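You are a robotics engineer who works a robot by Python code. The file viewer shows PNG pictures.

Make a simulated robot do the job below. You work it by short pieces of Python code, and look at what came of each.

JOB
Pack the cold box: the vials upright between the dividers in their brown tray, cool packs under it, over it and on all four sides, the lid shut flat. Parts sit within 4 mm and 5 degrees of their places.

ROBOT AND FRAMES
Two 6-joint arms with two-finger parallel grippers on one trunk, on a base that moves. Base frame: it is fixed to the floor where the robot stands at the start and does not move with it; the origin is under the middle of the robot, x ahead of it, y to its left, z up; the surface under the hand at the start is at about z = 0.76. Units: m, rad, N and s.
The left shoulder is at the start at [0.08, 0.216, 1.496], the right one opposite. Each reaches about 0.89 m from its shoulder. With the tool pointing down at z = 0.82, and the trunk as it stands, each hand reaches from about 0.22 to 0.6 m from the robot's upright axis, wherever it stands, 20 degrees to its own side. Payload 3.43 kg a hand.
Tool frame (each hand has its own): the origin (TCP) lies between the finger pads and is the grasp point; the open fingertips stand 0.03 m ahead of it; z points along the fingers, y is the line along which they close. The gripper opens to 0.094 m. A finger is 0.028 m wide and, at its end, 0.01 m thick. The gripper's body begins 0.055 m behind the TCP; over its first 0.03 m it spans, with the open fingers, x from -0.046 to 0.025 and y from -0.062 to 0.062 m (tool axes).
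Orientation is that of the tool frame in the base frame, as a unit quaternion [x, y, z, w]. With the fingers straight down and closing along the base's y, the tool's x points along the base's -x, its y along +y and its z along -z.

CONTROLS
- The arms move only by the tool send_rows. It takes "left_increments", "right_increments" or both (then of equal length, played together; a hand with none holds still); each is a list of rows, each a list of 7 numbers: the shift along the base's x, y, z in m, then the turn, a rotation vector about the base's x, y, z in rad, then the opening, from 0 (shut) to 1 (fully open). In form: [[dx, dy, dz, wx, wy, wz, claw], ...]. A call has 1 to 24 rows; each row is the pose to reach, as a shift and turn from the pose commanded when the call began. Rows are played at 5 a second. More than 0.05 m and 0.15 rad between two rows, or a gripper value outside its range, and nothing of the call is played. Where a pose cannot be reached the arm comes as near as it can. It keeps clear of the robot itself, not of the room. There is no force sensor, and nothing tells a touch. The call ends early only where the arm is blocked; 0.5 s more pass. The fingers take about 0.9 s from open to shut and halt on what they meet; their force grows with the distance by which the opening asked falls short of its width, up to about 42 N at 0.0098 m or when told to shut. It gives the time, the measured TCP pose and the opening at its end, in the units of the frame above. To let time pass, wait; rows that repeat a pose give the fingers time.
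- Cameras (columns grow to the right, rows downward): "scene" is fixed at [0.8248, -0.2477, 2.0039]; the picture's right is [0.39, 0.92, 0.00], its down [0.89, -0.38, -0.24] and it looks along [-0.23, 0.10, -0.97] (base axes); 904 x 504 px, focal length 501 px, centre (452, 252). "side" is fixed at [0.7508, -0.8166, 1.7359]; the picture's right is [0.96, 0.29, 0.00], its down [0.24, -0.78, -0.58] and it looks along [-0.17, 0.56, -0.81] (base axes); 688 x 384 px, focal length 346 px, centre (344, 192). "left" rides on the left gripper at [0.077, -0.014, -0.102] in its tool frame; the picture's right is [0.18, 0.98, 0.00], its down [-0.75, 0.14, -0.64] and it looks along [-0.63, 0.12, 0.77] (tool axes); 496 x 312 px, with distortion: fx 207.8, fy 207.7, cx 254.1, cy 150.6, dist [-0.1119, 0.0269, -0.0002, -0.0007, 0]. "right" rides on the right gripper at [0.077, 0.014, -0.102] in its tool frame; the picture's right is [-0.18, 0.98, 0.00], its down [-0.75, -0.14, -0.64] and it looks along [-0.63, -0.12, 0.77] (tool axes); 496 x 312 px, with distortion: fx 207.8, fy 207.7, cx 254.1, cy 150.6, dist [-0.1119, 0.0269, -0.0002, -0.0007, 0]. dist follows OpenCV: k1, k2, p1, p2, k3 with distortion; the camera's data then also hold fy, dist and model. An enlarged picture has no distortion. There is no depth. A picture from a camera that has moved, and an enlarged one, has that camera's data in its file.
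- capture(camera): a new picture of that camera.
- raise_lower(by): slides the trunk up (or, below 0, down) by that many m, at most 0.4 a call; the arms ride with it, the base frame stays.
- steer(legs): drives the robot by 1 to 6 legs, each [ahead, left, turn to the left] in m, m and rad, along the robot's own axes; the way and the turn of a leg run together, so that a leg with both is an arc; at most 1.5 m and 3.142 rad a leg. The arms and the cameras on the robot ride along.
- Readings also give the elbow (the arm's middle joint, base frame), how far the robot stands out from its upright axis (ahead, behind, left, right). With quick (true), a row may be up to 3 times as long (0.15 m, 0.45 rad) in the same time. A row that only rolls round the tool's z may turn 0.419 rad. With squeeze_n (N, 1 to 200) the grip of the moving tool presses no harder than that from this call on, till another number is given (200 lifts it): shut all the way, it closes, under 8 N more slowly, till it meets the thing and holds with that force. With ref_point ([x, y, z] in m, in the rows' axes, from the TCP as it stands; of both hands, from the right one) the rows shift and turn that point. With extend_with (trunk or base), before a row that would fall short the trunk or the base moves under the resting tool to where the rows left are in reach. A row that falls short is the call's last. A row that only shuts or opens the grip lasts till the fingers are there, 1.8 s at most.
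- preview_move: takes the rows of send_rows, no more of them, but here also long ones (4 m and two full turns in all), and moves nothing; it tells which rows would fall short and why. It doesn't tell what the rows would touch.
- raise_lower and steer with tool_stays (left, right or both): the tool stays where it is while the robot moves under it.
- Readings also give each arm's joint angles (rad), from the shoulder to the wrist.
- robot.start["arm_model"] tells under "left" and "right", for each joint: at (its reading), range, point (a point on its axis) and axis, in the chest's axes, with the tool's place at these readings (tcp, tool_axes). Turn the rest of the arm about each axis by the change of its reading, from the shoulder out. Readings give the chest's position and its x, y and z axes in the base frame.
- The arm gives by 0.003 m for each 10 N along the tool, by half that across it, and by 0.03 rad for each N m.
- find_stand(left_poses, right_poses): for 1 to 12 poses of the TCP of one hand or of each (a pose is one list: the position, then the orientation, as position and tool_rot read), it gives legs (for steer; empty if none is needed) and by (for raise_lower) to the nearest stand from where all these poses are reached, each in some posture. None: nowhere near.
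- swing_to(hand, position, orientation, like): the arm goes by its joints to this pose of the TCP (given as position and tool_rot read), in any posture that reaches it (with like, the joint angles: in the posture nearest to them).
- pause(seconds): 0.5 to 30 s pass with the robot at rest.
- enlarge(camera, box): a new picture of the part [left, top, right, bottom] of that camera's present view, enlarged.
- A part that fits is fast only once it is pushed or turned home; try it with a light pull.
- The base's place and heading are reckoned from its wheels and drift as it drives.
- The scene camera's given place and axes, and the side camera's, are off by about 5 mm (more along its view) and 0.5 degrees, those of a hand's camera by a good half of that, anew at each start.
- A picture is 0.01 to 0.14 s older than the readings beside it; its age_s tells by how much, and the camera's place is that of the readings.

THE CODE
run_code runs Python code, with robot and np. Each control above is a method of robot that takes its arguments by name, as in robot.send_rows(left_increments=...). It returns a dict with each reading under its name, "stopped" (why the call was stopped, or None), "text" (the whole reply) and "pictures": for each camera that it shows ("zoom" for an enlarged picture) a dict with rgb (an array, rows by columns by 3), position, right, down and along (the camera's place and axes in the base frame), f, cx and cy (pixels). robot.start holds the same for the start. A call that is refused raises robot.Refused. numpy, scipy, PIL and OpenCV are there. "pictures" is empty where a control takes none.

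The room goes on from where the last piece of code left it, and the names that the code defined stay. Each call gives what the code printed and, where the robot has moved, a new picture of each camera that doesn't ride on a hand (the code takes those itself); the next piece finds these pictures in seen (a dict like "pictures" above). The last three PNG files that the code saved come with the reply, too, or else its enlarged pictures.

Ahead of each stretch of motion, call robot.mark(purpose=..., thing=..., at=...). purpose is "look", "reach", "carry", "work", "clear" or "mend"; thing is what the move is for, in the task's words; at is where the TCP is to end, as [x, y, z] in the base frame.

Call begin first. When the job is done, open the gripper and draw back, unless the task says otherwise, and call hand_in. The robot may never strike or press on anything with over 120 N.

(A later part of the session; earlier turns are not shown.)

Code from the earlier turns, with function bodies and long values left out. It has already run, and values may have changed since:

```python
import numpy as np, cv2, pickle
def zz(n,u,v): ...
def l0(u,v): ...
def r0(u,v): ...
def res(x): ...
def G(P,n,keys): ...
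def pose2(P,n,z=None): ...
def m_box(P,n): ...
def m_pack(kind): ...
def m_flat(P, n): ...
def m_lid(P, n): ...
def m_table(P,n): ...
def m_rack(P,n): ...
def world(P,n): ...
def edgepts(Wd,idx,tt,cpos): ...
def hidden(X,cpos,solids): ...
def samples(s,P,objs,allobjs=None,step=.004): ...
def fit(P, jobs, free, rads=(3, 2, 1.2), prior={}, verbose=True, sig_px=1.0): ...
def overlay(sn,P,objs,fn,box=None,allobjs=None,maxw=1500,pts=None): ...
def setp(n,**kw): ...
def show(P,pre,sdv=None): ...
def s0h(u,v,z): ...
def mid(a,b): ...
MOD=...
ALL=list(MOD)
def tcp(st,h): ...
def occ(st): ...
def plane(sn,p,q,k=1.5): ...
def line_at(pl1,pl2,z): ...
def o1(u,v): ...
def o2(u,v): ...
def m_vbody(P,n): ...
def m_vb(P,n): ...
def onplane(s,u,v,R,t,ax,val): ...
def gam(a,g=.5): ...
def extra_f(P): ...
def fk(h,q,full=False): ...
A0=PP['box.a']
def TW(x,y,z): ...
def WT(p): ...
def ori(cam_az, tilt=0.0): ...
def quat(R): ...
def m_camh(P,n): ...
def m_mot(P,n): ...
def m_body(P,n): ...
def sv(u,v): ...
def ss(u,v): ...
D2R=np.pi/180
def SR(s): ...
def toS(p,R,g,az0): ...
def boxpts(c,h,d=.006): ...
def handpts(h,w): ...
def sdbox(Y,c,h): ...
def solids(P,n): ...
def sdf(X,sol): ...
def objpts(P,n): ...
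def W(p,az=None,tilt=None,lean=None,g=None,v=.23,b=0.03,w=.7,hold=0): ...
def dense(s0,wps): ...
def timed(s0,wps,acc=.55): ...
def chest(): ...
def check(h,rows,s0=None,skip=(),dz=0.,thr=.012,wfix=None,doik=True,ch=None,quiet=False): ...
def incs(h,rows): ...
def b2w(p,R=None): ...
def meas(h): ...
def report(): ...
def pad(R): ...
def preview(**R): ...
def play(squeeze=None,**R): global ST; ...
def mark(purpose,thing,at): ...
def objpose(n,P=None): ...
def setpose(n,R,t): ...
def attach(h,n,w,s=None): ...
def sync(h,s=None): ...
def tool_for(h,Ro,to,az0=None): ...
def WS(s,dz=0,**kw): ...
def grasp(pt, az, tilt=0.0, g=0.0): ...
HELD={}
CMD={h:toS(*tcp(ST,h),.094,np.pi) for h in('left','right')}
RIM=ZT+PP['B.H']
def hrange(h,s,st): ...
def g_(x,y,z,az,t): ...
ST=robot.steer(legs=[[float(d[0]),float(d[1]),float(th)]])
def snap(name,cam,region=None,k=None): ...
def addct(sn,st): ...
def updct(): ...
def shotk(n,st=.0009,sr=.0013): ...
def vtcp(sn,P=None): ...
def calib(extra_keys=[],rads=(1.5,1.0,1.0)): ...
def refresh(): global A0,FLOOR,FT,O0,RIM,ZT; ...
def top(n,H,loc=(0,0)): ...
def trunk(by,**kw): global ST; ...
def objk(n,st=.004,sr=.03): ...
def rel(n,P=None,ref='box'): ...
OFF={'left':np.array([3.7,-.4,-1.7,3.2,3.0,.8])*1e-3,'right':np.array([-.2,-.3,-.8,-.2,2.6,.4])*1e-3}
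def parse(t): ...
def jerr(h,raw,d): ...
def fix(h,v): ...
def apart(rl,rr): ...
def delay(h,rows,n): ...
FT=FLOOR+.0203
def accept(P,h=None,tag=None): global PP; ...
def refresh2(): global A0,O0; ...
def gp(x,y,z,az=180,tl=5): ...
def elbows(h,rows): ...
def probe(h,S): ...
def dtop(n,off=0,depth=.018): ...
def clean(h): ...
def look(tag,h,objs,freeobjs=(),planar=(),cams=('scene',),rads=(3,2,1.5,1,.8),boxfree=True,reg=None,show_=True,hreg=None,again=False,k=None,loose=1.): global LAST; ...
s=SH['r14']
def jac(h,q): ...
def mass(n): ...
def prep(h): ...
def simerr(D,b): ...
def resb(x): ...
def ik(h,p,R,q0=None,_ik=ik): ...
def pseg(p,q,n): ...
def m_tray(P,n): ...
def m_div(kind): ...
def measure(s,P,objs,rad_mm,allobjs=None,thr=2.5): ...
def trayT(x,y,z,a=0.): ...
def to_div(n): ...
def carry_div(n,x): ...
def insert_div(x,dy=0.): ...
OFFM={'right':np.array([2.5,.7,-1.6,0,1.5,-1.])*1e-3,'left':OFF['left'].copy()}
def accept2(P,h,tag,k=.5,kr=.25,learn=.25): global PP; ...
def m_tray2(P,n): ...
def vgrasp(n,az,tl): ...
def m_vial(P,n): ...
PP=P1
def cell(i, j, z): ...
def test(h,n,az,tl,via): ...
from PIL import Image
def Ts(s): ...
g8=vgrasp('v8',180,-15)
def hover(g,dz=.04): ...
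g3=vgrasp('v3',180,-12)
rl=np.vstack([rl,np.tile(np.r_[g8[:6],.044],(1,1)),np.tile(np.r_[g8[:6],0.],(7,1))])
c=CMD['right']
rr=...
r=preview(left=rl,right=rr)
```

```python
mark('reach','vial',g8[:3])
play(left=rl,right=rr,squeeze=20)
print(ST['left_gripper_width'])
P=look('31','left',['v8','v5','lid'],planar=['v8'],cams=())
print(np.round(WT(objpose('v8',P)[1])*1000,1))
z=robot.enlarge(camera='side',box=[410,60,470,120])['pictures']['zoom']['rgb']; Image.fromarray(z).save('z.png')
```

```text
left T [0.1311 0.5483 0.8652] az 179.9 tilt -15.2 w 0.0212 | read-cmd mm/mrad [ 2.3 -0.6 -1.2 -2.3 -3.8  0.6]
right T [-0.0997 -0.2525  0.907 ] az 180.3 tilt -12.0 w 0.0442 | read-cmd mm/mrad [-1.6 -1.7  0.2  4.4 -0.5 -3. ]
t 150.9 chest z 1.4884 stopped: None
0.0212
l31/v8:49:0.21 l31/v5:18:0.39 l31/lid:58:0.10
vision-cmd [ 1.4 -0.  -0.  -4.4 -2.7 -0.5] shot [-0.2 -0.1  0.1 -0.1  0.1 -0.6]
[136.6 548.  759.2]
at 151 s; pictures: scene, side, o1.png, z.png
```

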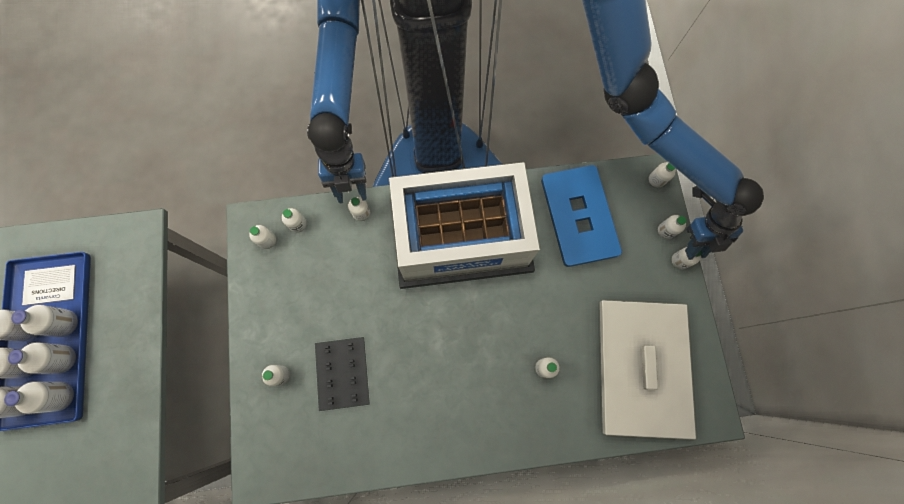

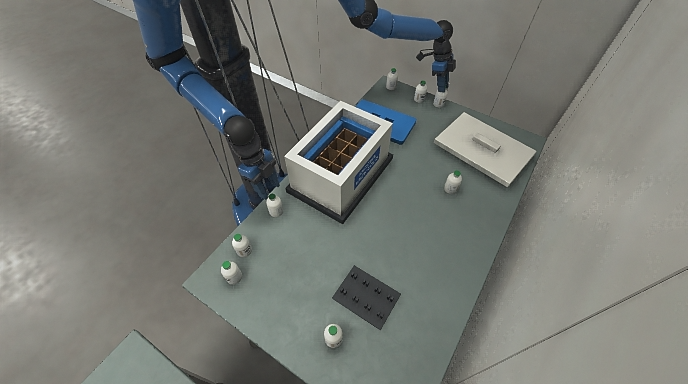

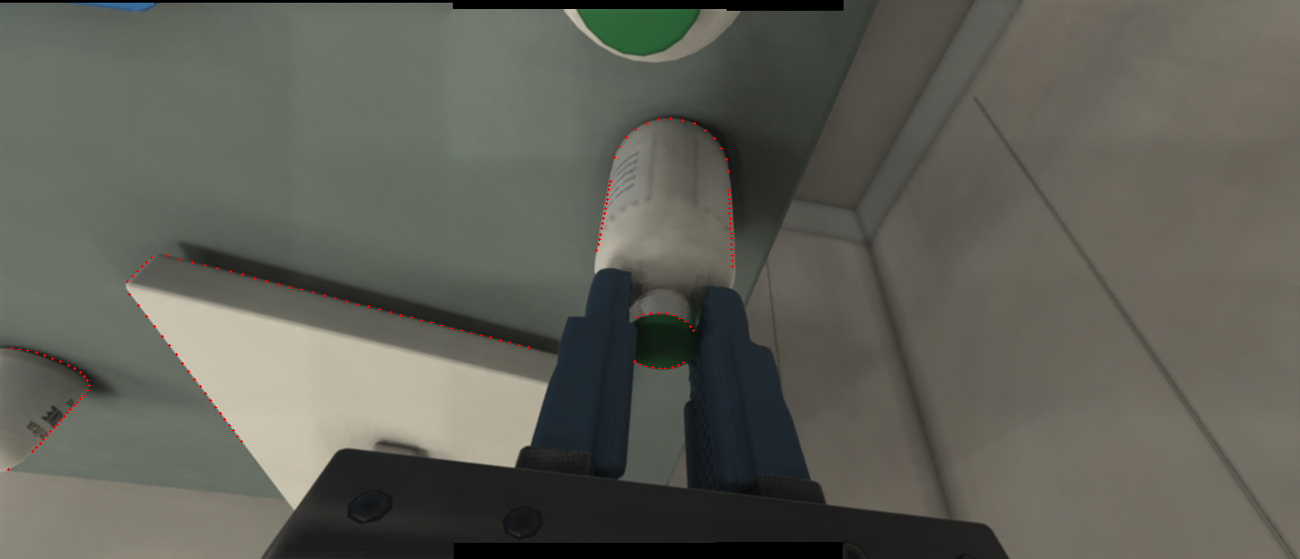

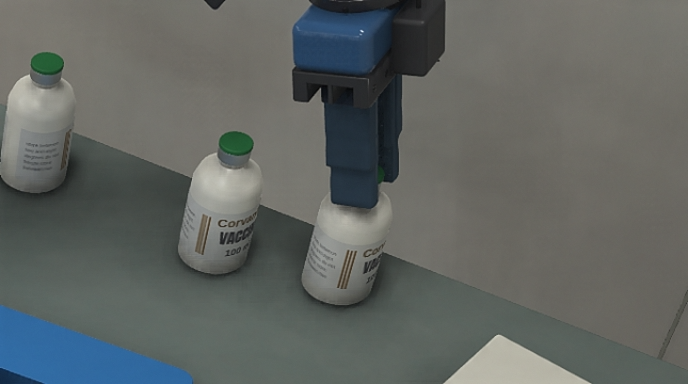

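```python
accept2(P,'left','31',k=0,kr=0,learn=.25)
attach('left','v8',.0212,vtcp('l31'))
print(HELD['left']['t'],HELD['left']['gp'])
def vplace(h,i,j,z,az=None):
    # tool state that holds the vial upright, bottom centre at cell(i,j,z)
    H=HELD[h]; a=H['R'][:,2]; s=CMD[h].copy()
    if az is not None: s[3]=A0+az*D2R
    from scipy.optimize import least_squares
    def f(u):
        s2=s.copy(); s2[4:6]=u; return (SR(s2)@a)[:2]
    s[4:6]=least_squares(f,s[4:6]).x
    s[:3]=cell(i,j,z)-SR(s)@H['t']; return s
ZH=PP['T.H']+.004
s=vplace('left',1,2,ZH,180); print(Ts(s))
def vcarry(h,s,vias=(),up=.06,zc=None):
    c=CMD[h]; zc=s[2]+(RIM+.02-(FT+ZH)) if zc is None else zc
    wps=[W(c[:3]+[0,0,up],v=.2,b=.03)]+list(vias)+[W(np.r_[s[:2],zc],az=s[3],tilt=s[4],lean=s[5],b=.018),WS(s,dz=.02,v=.14,b=.01),WS(s,v=.06)]
    return timed(c,wps)
rl=vcarry('left',s,vias=[W(TW(.10,.40,1.04),b=.06),W(TW(.05,.2,1.068),b=.05)],up=.11)
check('left',rl); print(preview(left=rl)); print(np.array([Ts(x) for x in rl]))
```

```text
offset now [-0.2 -1.9 -2.1 -5.8 -1.5 -8.6] mean [-0.8 -0.8 -1.8 -1.4  1.1 -8.1]
Traceback (most recent call last):
  File "code85", line 3, in <module>
    print(HELD['left']['t'],HELD['left']['gp'])
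                            ~~~~~~~~~~~~^^^^^^
KeyError: 'gp'
at 151 s; pictures: none, as the robot has not moved
```

```python
print(HELD['left'].keys(),HELD['left']['t'])
from scipy.optimize import least_squares
def vplace(h,i,j,z,az=None):
    # tool state that holds the vial upright, bottom centre at cell(i,j,z)
    H=HELD[h]; a=H['R'][:,2]; s=CMD[h].copy()
    if az is not None: s[3]=A0+az*D2R
    def f(u):
        s2=s.copy(); s2[4:6]=u; return (SR(s2)@a)[:2]
    s[4:6]=least_squares(f,s[4:6]).x
    s[:3]=cell(i,j,z)-SR(s)@H['t']; return s
ZH=PP['T.H']+.004
s=vplace('left',1,2,ZH,180); print(Ts(s))
def vcarry(h,s,vias=(),up=.06,zc=None):
    c=CMD[h]; zc=s[2]+(RIM+.02-(FT+ZH)) if zc is None else zc
    wps=[W(c[:3]+[0,0,up],v=.2,b=.03)]+list(vias)+[W(np.r_[s[:2],zc],az=s[3],tilt=s[4],lean=s[5],b=.018),WS(s,dz=.02,v=.14,b=.01),WS(s,v=.06)]
    return timed(c,wps)
rl=vcarry('left',s,vias=[W(TW(.10,.40,1.04),b=.06),W(TW(.05,.2,1.068),b=.05)],up=.11)
check('left',rl); print(preview(left=rl)); print(np.array([Ts(x) for x in rl]))
```

```text
dict_keys(['n', 'w', 'R', 't', 'pts']) [ 0.0218 -0.0006  0.1052]
[ 19.1   78.5  989.2  180.   -15.2   -0.03   0.  ]
left: 19 rows; held-table 3.6@0, held-pl2 7.8@16, held-ps2 6.6@17, held-tray 4.1@18
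   ik err 0.0@16 ext 0.327..0.633 q6 min -1.888@14 q7 -0.87..0.49 q5 -0.13..0.20 q1 -0.51..0.82 q2 -0.29
every row is in reach
[[ 129.2   549.6   876.7   180.    -15.      0.      0.  ]
 [ 129.2   549.6   906.6   180.    -15.      0.      0.  ]
 [ 129.2   549.6   944.7   180.    -15.      0.      0.  ]
 [ 126.5   535.4   980.4   180.    -15.      0.      0.  ]
 [ 118.9   496.9   999.    180.    -15.      0.      0.  ]
 [ 111.2   457.2  1015.8   180.    -15.      0.      0.  ]
 [ 102.9   416.9  1030.9   180.    -15.      0.      0.  ]
 [  93.7   375.6  1042.1   180.    -15.      0.      0.  ]
 [  83.4   333.6  1049.3   180.    -15.      0.      0.  ]
 [  72.9   291.5  1055.2   180.    -15.      0.      0.  ]
 [  62.3   249.4  1061.1   180.    -15.      0.      0.  ]
 [  51.7   207.1  1065.8   180.    -15.     -0.      0.  ]
 [  41.    164.7  1068.1   180.    -15.     -0.01    0.  ]
 [  30.2   122.2  1068.4   180.    -15.1    -0.02    0.  ]
 [  20.2    83.   1064.3   180.    -15.1    -0.03    0.  ]
 [  19.1    78.5  1037.3   180.    -15.2    -0.03    0.  ]
 [  19.1    78.5  1011.8   180.    -15.2    -0.03    0.  ]
 [  19.1    78.5   997.4   180.    -15.2    -0.03    0.  ]
 [  19.1    78.5   989.2   180.    -15.2    -0.03    0.  ]]
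at 151 s; pictures: scene, side
```

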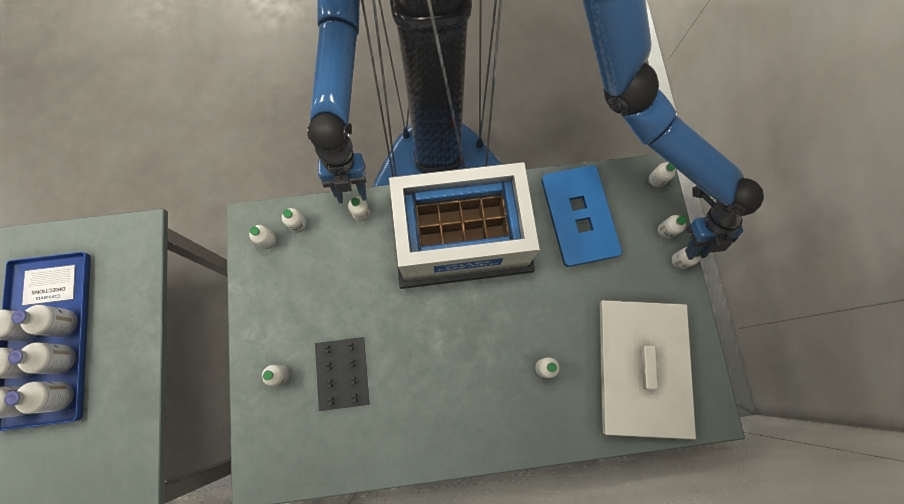

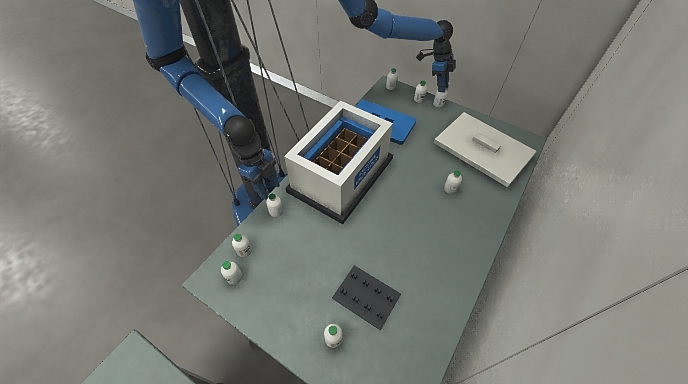

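```python
clean('left'); s=vplace('left',1,2,ZH,180); s[5]=0; s[:3]=cell(1,2,ZH)-SR(s)@HELD['left']['t']
rl=vcarry('left',s,vias=[W(TW(.10,.40,1.04),b=.06),W(TW(.05,.2,1.068),b=.05)],up=.11)
mark('carry','vial',vplace('left',1,2,.003,180)[:3])
play(left=rl)
INBOX=['box','tray','pl1','pl2','ps1','ps2']
P=look('32','left',INBOX+['v8'],freeobjs=['v8'],planar=['tray'],cams=('scene','side'))
def vrep(n,i,j,P):
    R,t=objpose(n,P); Rt,tt=objpose('tray',P); Rt0,tt0=objpose('tray'); c=tt+Rt@(Rt0.T@(cell(i,j,0)-tt0))
    Rb=objpose('box',P)[0]; d=(t-c)@Rb*1000; ax=Rb.T@R[:,2]
    print(n,'bottom-cell mm',d.round(1),'axis lean deg',(ax[:2]/D2R).round(2))
vrep('v8',1,2,P); rel('tray',P)
```

```text
left T [0.0224 0.0769 0.9895] az 179.8 tilt -15.2 w 0.0212 | read-cmd mm/mrad [ 2.9 -1.9  0.3 -3.5  0.   6.7]
right T [-0.0995 -0.2528  0.9072] az 180.3 tilt -12.0 w 0.0442 | read-cmd mm/mrad [-1.5 -2.   0.4  4.4 -0.5 -3. ]
t 154.9 chest z 1.4884 stopped: None
l32/box:120:0.37 l32/tray:269:0.08 l32/pl2:40:0.27 l32/ps1:18:0.04 l32/ps2:28:0.26 l32/v8:51:0.26 s32_/box:260:0.05 s32_/tray:338:0.05 s32_/pl1:40:0.09 s32_/pl2:42:0.06 s32_/ps1:85:0.11 s32_/ps2:15:0.16 s32_/v8:40:0.19 d32_/box:354:0.09 d32_/tray:316:0.12 d32_/pl1:51:0.07 d32_/pl2:40:0.09 d32_/ps2:18:0.33 d32_/v8:45:0.19
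box shift [0. 0.] 0.0
vision-cmd [ 1.2 -1.4  0.1 -0.1  2.9  4.8] shot [ 1.  -0.2  0.6 -0.   0.5 -0.1]
in-hand change (sigmas) [ 0.1 -0.3 -0.3  0.3 -0.1 -0.1]
v8 bottom-cell mm [ 0.8 -1.5 75. ] axis lean deg [0.05 0.32]
tray in box mm [ 0.1  0.3 48.6] yaw,pitch,roll deg [90.03  0.1  -0.11]
at 155 s; pictures: scene, side, o1.png, o2.png, o3.png
```

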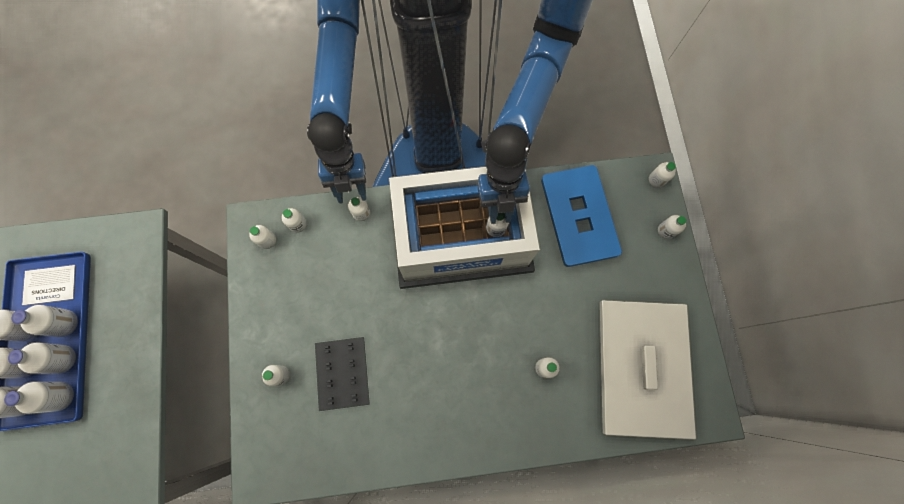

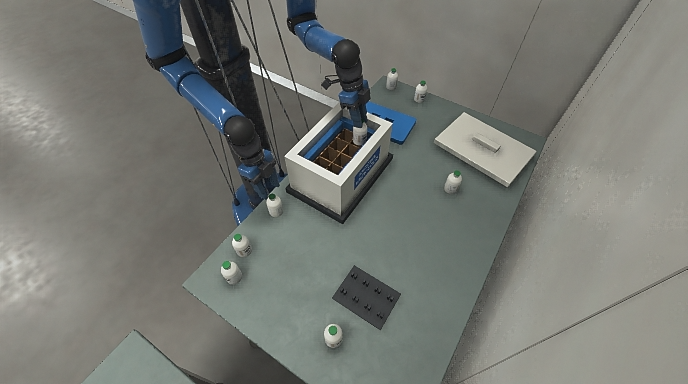

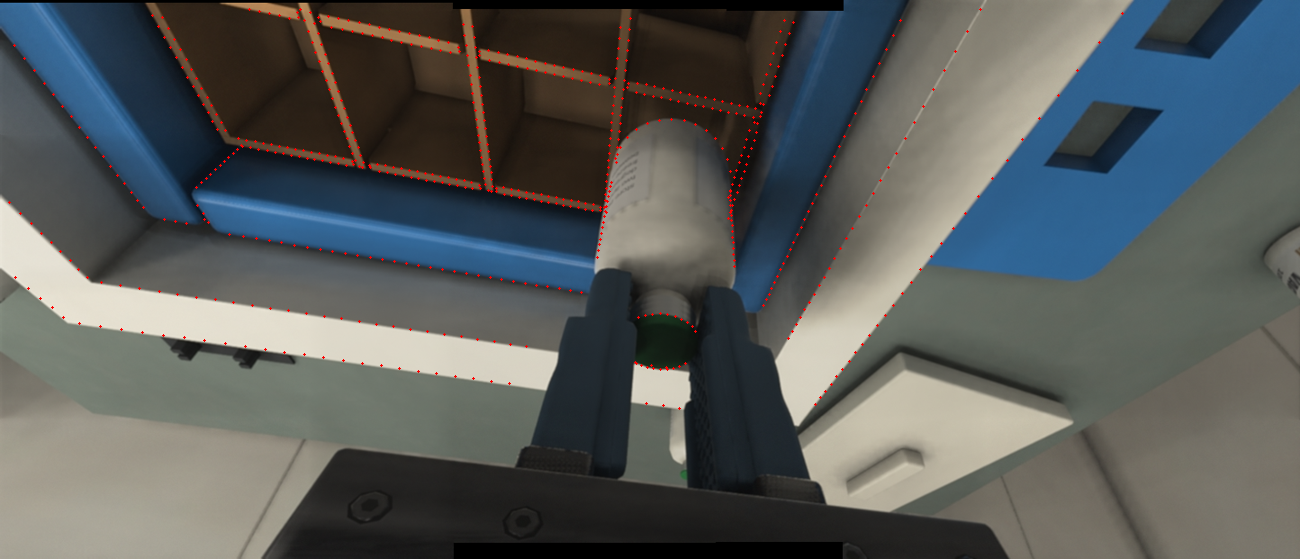

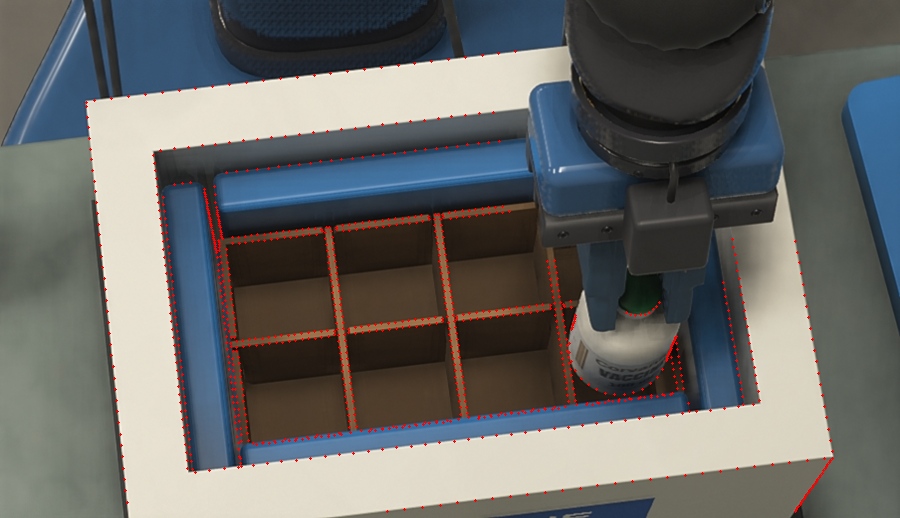

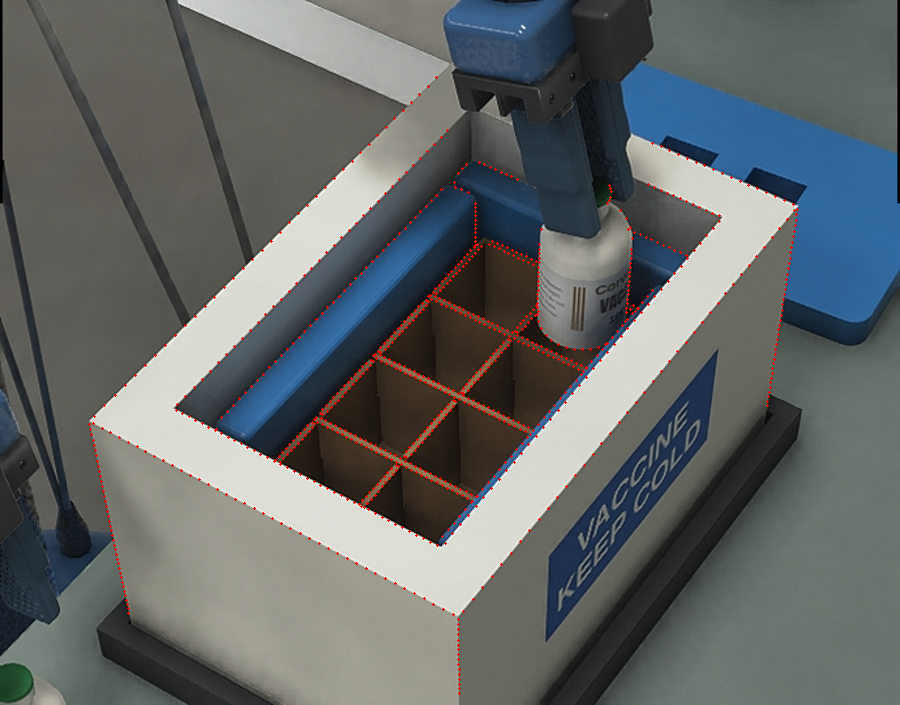

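```python
accept2(P,'left','32',k=.8,kr=.6)
s1=vplace('left',1,2,ZH-.001,180); s2=vplace('left',1,2,PP['T.H']-.011,180)
print(Ts(CMD['left']),Ts(s1),Ts(s2))
rl=np.array([s1,s1*.8+s2*.2,s1*.45+s2*.55,s2])
check('left',rl,thr=.006); print(preview(left=rl))
play(left=rl)
P=look('33','left',INBOX+['v8'],freeobjs=['v8'],planar=['tray'],cams=('scene','side'),loose=3)
vrep('v8',1,2,P); rel('tray',P)
```

```text
offset now [ 0.4 -2.1 -1.7 -1.6  4.1 -3.3] mean [-0.6 -1.1 -1.9 -2.5  0.5 -8.2]
[ 20.3   77.   989.3  180.   -15.1    0.16   0.  ] [ 19.6   77.9  987.6  180.   -15.    -0.05   0.  ] [ 19.6   77.9  973.6  180.   -15.    -0.05   0.  ]
left: 4 rows; held-tray 1.0@3
   ik err 0.0@2 ext 0.392..0.403 q6 min -1.630@0 q7 0.49..0.50 q5 -0.13..-0.13 q1 -0.51..-0.51 q2 -0.29
every row is in reach
left T [0.0189 0.0782 0.972 ] az 179.8 tilt -15.2 w 0.0212 | read-cmd mm/mrad [-0.6  0.5 -1.6 -3.5 -2.1  7.6]
right T [-0.0995 -0.2526  0.9073] az 180.3 tilt -12.0 w 0.0442 | read-cmd mm/mrad [-1.4 -1.8  0.5  4.4 -0.5 -3. ]
t 156.1 chest z 1.4884 stopped: None
l33/box:112:0.52 l33/tray:300:0.08 l33/pl2:37:0.13 l33/ps1:14:0.02 l33/ps2:28:0.30 l33/v8:51:0.18 s33_/box:258:0.04 s33_/tray:339:0.06 s33_/pl1:40:0.08 s33_/pl2:42:0.06 s33_/ps1:85:0.11 s33_/ps2:16:0.15 s33_/v8:42:0.17 d33_/box:356:0.08 d33_/tray:316:0.18 d33_/pl1:51:0.08 d33_/pl2:40:0.08 d33_/ps2:17:0.32 d33_/v8:37:0.16
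box shift [-0.  0.] 0.0
vision-cmd [-1.4  0.5 -0.6 -0.5 -0.4  5.4] shot [-1.3 -1.3 -1.1  1.1 -0.9 -0.9]
in-hand change (sigmas) [ 0.  -0.  -0.   0.4 -0.  -0.1]
v8 bottom-cell mm [-1.5 -0.5 58.7] axis lean deg [-0.1   0.48]
tray in box mm [ 0.1  0.3 48.6] yaw,pitch,roll deg [90.03  0.1  -0.11]
at 156 s; pictures: scene, side, o1.png, o2.png, o3.png
```

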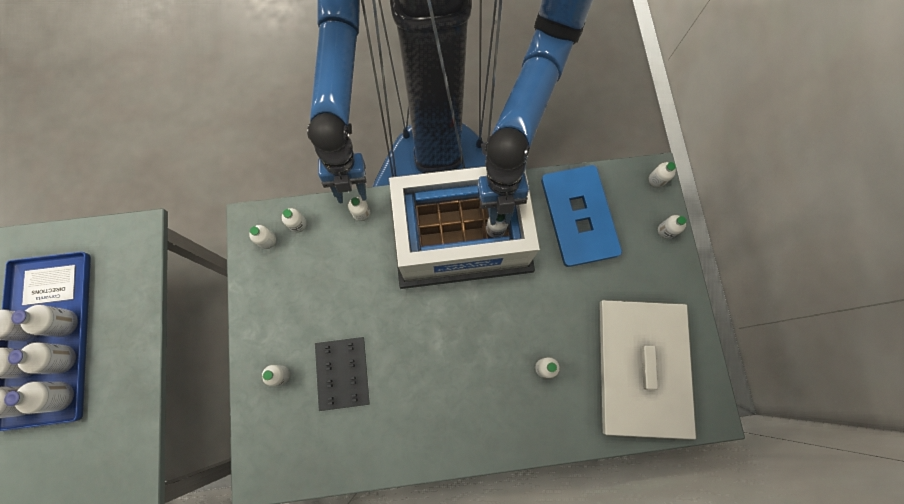

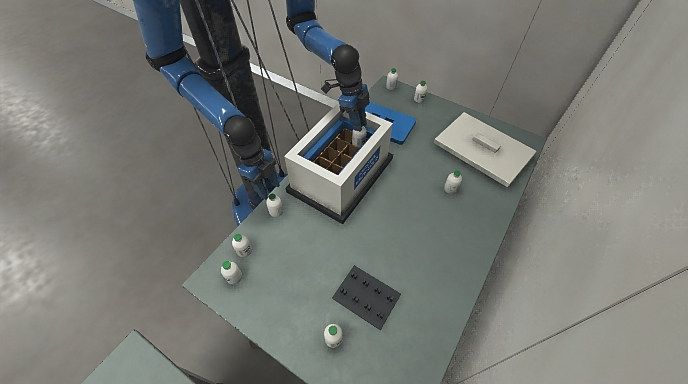

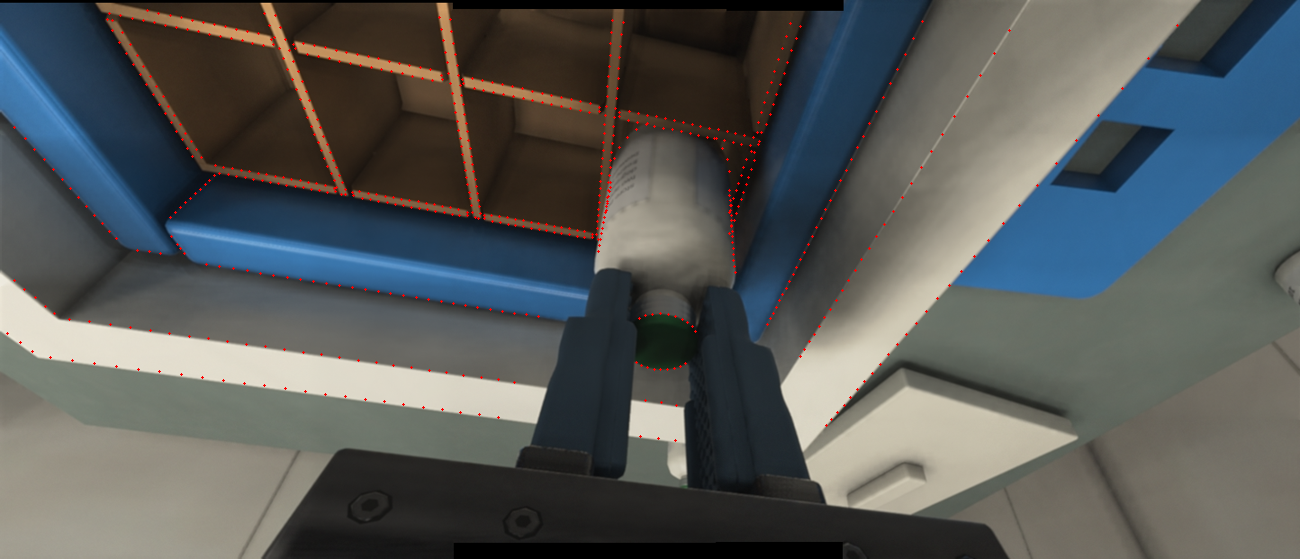

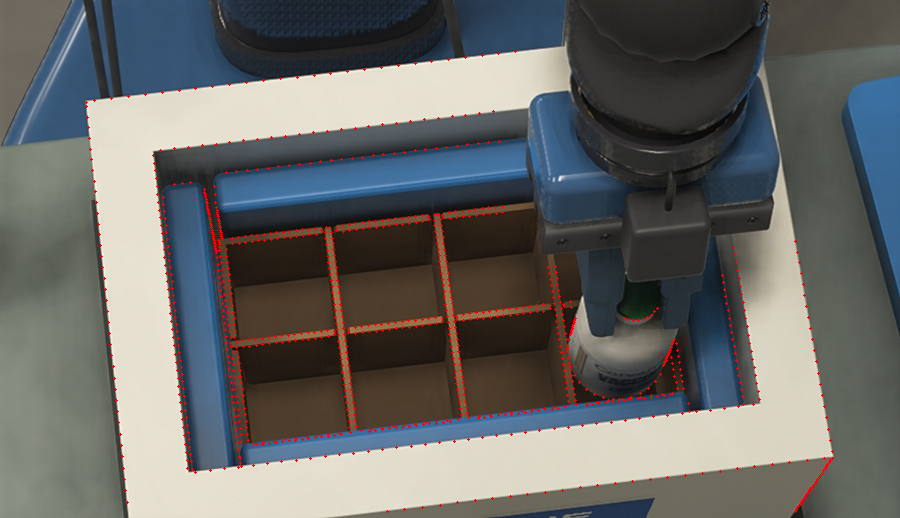

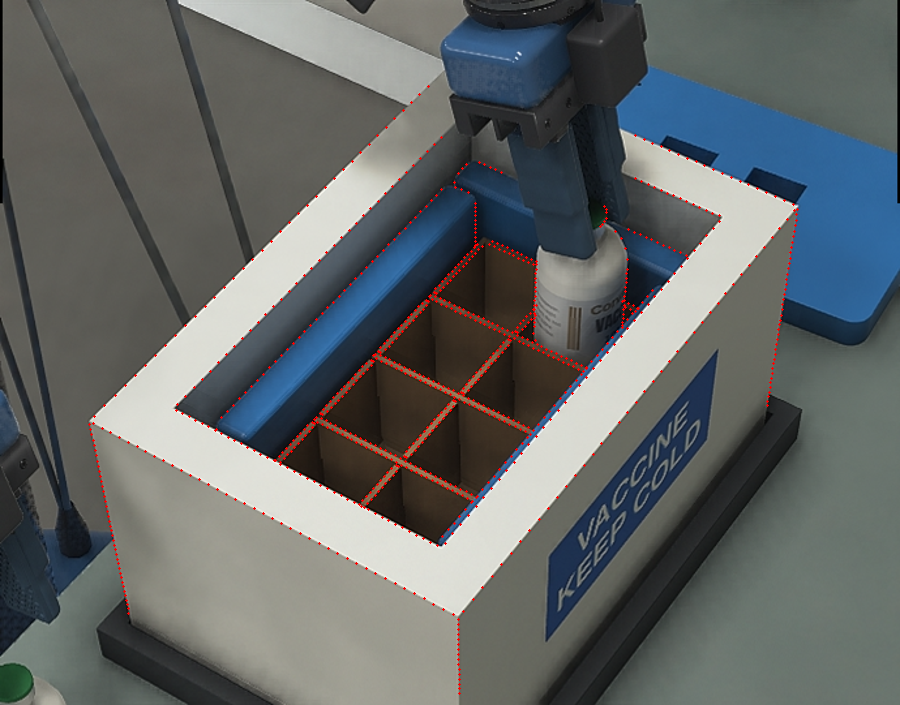

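```python
accept2(P,'left','33',k=.7,kr=.5,learn=.3)
P=look('34','right',['v3','box','v4','rack'],planar=['v3'],cams=('scene',),reg={'scene':(330,160,560,300)})
print(np.round(WT(objpose('v3',P)[1])*1000,1))
```

```text
offset now [-1.2 -1.4 -2.4 -2.5  2.2  0.1] mean [-0.4 -1.3 -1.9 -2.3  1.4 -7. ]
r34/v3:80:0.08 r34/box:51:0.01 r34/rack:28:0.36 s34_/v3:82:0.13 s34_/box:325:0.04
box shift [-0. -0.] -0.01
vision-cmd [-0.7 -1.3  0.4  2.  -3.2 -3.6] shot [ 0.2 -0.9 -0.3 -0.3  0.1 -0.1]
[ -92.3 -250.4  759.2]
at 156 s; pictures: o1.png, o2.png
```

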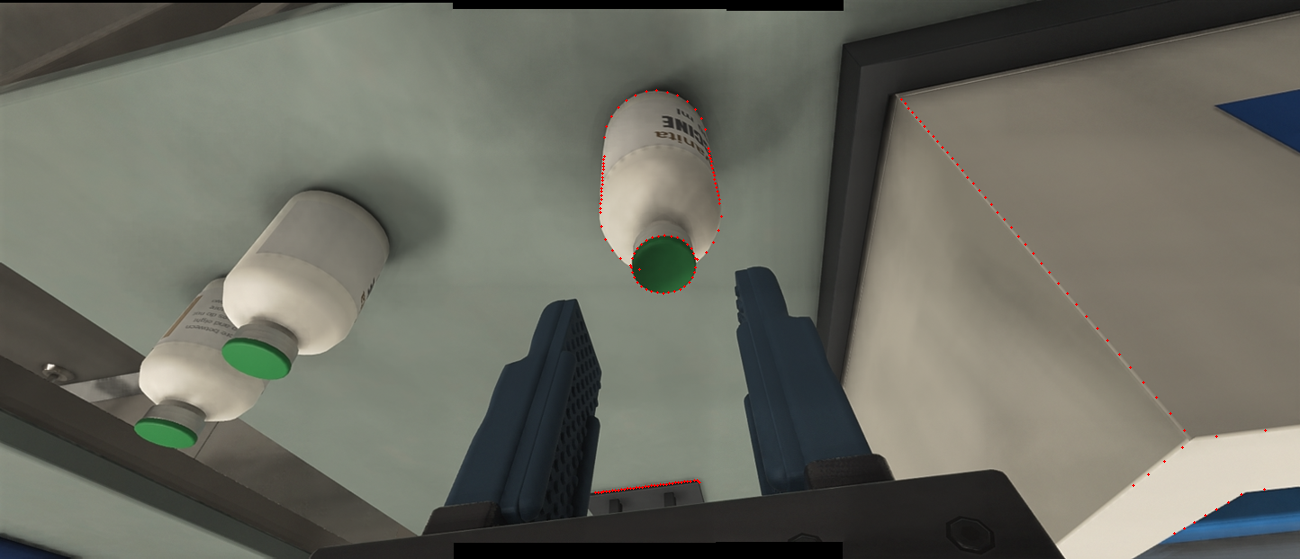

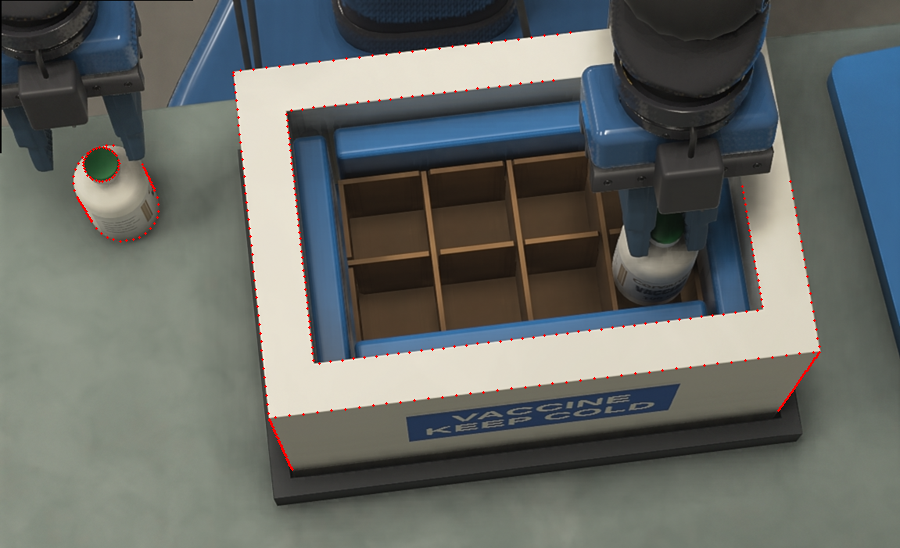

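```python
accept2(P,'right','34',k=.6,kr=.5,learn=.3)
s=vplace('left',1,2,.003,180); g3=vgrasp('v3',180,-12)
rl=timed(CMD['left'],[WS(s,dz=.012,v=.07,b=.005),WS(s,v=.04)]); rr=timed(CMD['right'],[WS(g3,v=.08)])
rr=delay('right',rr,len(rl)-len(rr))
check('left',rl,thr=.008); check('right',rr); 
r2=rl[-1:].copy(); r2[:,6]=.029; check('left',r2,s0=rl[-1],thr=.008,skip=('v8',),wfix=None)
pv=preview(left=rl,right=rr); print(pv); assert pv=='every row is in reach'
play(left=rl,right=rr)
P=look('35','left',INBOX+['v8'],freeobjs=['v8'],planar=['tray'],cams=('scene','side'),loose=3)
vrep('v8',1,2,P); rel('tray',P)
```

```text
offset now [ 2.3 -0.7 -1.3  2.6 -4.1 -2.8] mean [ 3.1  0.6 -1.6  0.9 -0.8  0.7]
left: 6 rows; held-tray -0.1@5, held-ps2 6.6@1, held-pl2 7.5@4, fing-ps2 4.5@5, held-f1 2.8@5, tip-tray 7.4@5
   ik err 0.0@5 ext 0.409..0.449 q6 min -1.559@0 q7 0.50..0.52 q5 -0.13..-0.13 q1 -0.51..-0.51 q2 -0.30
right: 6 rows; tip-v3 8.3@5
   ik err 0.0@4 ext 0.397..0.436 q6 min -1.241@0 q7 -0.19..-0.18 q5 0.04..0.04 q1 0.16..0.18 q2 -0.68
left: 1 rows; tip-tray 6.5@0, fing-ps2 2.3@0, held-tray -0.1@0, held-pl2 7.5@0, held-ps2 6.7@0, held-f1 2.8@0, tip-ps2 5.3@0
   ik err 0.0@0 ext 0.449..0.449 q6 min -1.413@0 q7 0.52..0.52 q5 -0.13..-0.13 q1 -0.51..-0.51 q2 -0.29
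every row is in reach
left T [0.0219 0.077  0.9178] az 179.7 tilt -15.2 w 0.0213 | read-cmd mm/mrad [ 1.8 -1.2  0.5 -4.7 -4.   0.5]
right T [-0.0989 -0.2495  0.8658] az 180.3 tilt -12.0 w 0.0442 | read-cmd mm/mrad [-0.2  1.  -1.   5.7  0.1  7.4]
t 157.8 chest z 1.4879 stopped: None
l35/box:48:0.07 l35/tray:298:0.07 l35/pl1:3:0.25 l35/pl2:40:0.10 l35/ps1:2:0.02 l35/ps2:25:0.04 l35/v8:24:0.06 s35_/box:255:0.04 s35_/tray:302:0.06 s35_/pl1:39:0.09 s35_/pl2:42:0.05 s35_/ps1:85:0.12 s35_/ps2:14:0.11 s35_/v8:16:0.07 d35_/box:345:0.07 d35_/tray:299:0.12 d35_/pl1:40:0.07 d35_/pl2:40:0.06 d35_/ps2:8:0.44 d35_/v8:8:0.21
box shift [-0.   0.1] -0.0
vision-cmd [ 0.4 -0.4  0.8 -2.8 -6.   0.7] shot [-0.1 -1.2  0.1 -0.2 -0.5 -1.7]
in-hand change (sigmas) [ 0.   0.1 -0.  -0.1  0.1  0. ]
v8 bottom-cell mm [0.7 0.2 3.9] axis lean deg [-0.09 -0.23]
tray in box mm [ 0.1  0.2 48.6] yaw,pitch,roll deg [90.04  0.1  -0.11]
at 158 s; pictures: scene, side, o1.png, o2.png, o3.png
```

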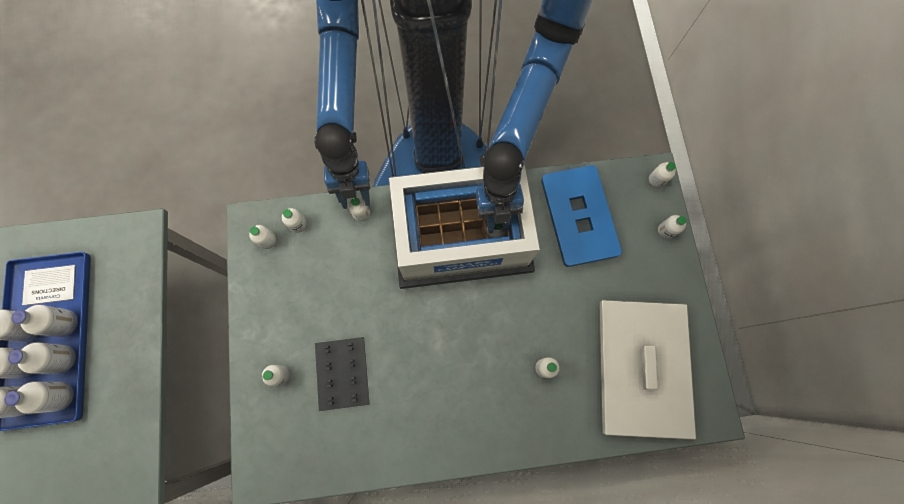

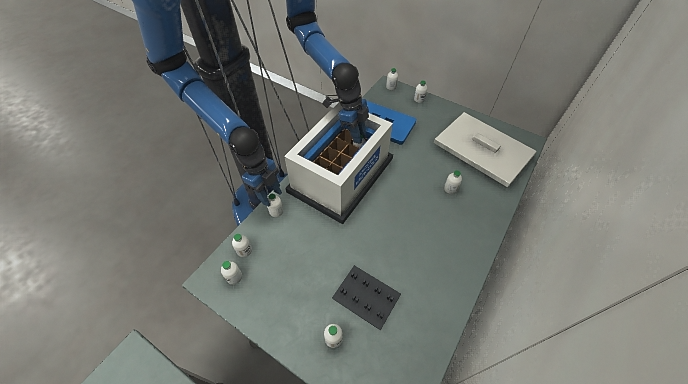

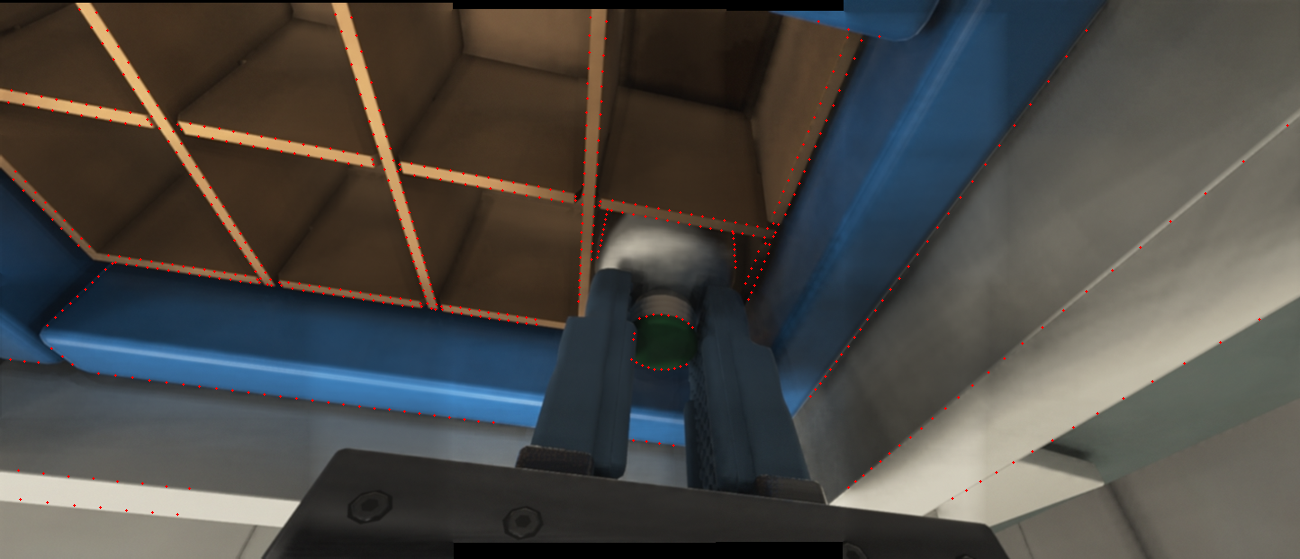

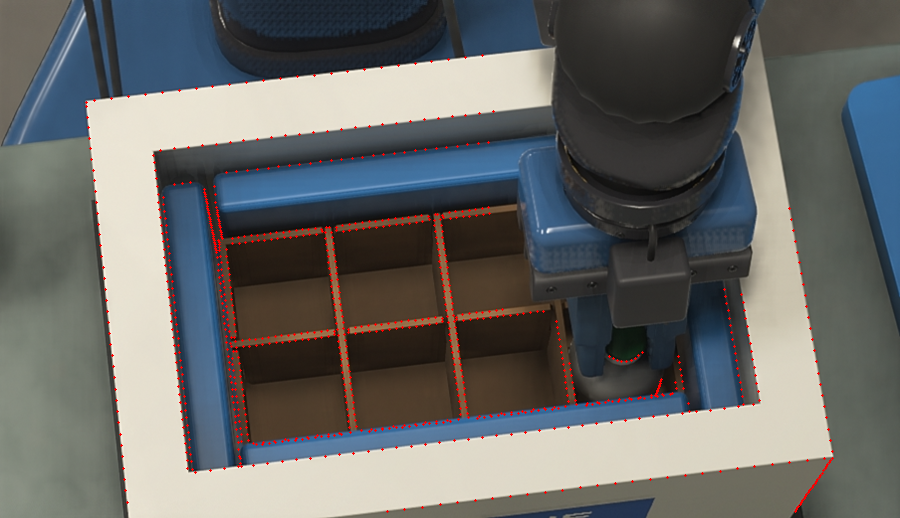

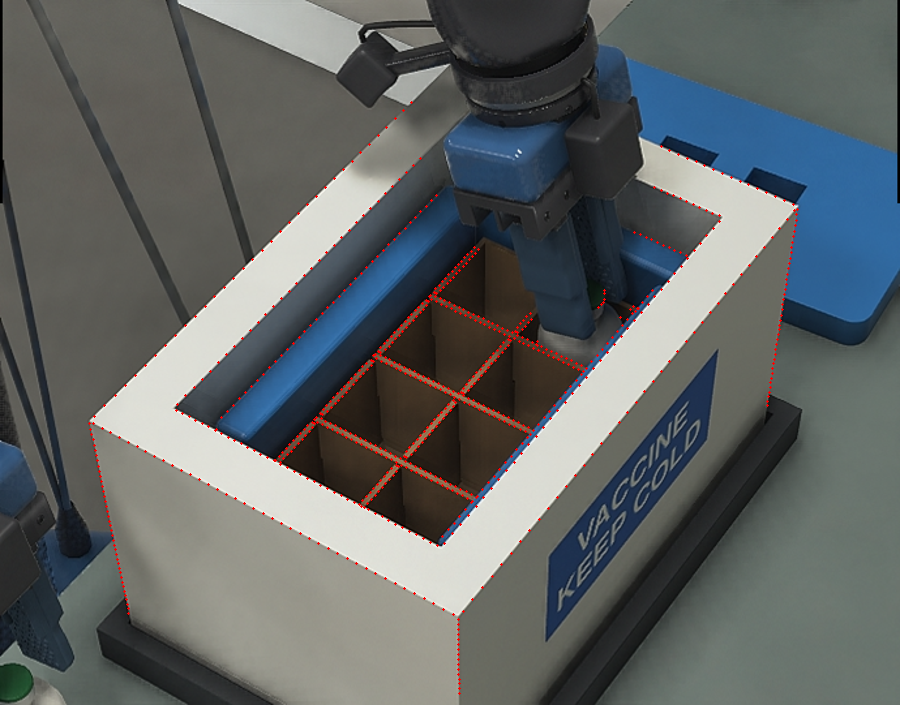

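```python
accept2(P,'left','35',k=.3,kr=.3,learn=.25)
def grips(**G):
    R={h:np.array([np.r_[CMD[h][:6],g]]) for h,g in G.items()}; play(**R)
def seat(h,i,j):
    n=HELD.pop(h)['n']; setpose(n,np.eye(3),cell(i,j,.003)); refresh2()
mark('clear','vial',CMD['left'][:3])
grips(left=.028,right=0.)
seat('left',1,2)
def took(h,n,tag,ctx):
    w=ST[h+'_gripper_width']; assert .018<w<.024, w
    P=look(tag,h,[n]+ctx,planar=[n],cams=(),boxfree=False); accept2(P,h,tag,k=0,kr=0,learn=.15); attach(h,n,w,vtcp(h[0]+tag)); print('in hand',np.round(HELD[h]['t']*1000,1)); clean(h)
took('right','v3','36',['box'])
def vexit(h,g,vias=(),dz=.04):
    c=CMD[h]
    return timed(c,[W(c[:3]+[0,0,.03],v=.15,b=.01),W(np.r_[c[:2],1.0],b=.03)]+list(vias)+[WS(g,dz=dz+.05,g=.044,b=.04),WS(g,dz=dz,v=.15)])
g5=vgrasp('v5',180,-25)
rl=vexit('left',g5,vias=[W(TW(.17,.11,1.01),tilt=-20*D2R,g=.044,b=.05)])
s=vplace('right',1,-2,ZH,180); print(Ts(s))
rr=vcarry('right',s,vias=[W(TW(-.03,-.235,1.04),b=.04),W(TW(.0,-.17,1.07),b=.04)],up=.06)
print(len(rl),len(rr)); check('left',rl); check('right',rr); apart(rl,rr); print(elbows('right',rr).round(3)); print(preview(left=rl,right=rr))
```

```text
offset now [-0.5 -1.8 -1.5 -5.2 -4.2 -2.7] mean [-0.6 -1.3 -2.  -2.4  1.6 -4.8]
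left T [0.0215 0.0771 0.9177] az 180.1 tilt -14.8 w 0.0281 | read-cmd mm/mrad [ 1.1 -0.8  0.   2.1  4.5 -1. ]
right T [-0.0988 -0.25    0.8661] az 180.1 tilt -12.0 w 0.0213 | read-cmd mm/mrad [-0.3  0.6 -0.7  2.6 -0.5 -3.2]
t 159.7 chest z 1.4878 stopped: None
r36/v3:55:0.27 r36/box:34:0.01
vision-cmd [-1.3  1.3 -0.9  2.7 -0.1 -1. ] shot [ 0.1 -0.9  0.4  0.   0.  -0. ]
offset now [ 1.3  1.1 -2.3  4.5 -2.5 -2. ] mean [ 2.9  0.2 -1.5  1.4 -1.8 -0.3]
in hand [ 14.5  -0.6 106. ]
[ 18.  -77.3 988.9 180.  -12.   -0.    0. ]
13 13
left: 13 rows; tip-tray 10.2@0, tip-ps2 5.8@0, tip-v8 2.9@0, fing-ps2 6.0@0
   ik err 0.0@11 ext 0.390..0.646 q6 min -1.656@2 q7 0.09..0.52 q5 -0.13..-0.04 q1 -0.51..-0.08 q2 -0.30
right: 13 rows; held-table 4.3@0, held-pl2 7.6@11, held-ps1 7.5@10, held-tray 4.1@12
   ik err 0.0@3 ext 0.304..0.425 q6 min -1.970@8 q7 -0.17..0.57 q5 -0.12..0.03 q1 -0.61..0.15 q2 -0.68
hands apart min 0.205 @8
[[-0.11  -0.187 -0.31   0.152 -0.657  2.023]
 [-0.117 -0.186 -0.305  0.15  -0.679  2.133]
 [-0.113 -0.194 -0.308  0.113 -0.664  2.253]
 [-0.093 -0.205 -0.321  0.061 -0.596  2.344]
 [-0.063 -0.214 -0.335  0.008 -0.503  2.416]
 [-0.026 -0.229 -0.348 -0.13  -0.4    2.447]
 [ 0.009 -0.238 -0.357 -0.302 -0.306  2.429]
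 [ 0.04  -0.235 -0.362 -0.461 -0.223  2.375]
 [ 0.066 -0.225 -0.364 -0.587 -0.147  2.296]
 [ 0.06  -0.229 -0.363 -0.605 -0.167  2.221]
 [ 0.053 -0.234 -0.363 -0.605 -0.192  2.157]
 [ 0.049 -0.237 -0.362 -0.605 -0.203  2.118]
 [ 0.048 -0.238 -0.362 -0.605 -0.208  2.096]]
every row is in reach
at 160 s; pictures: scene, side, o1.png
```

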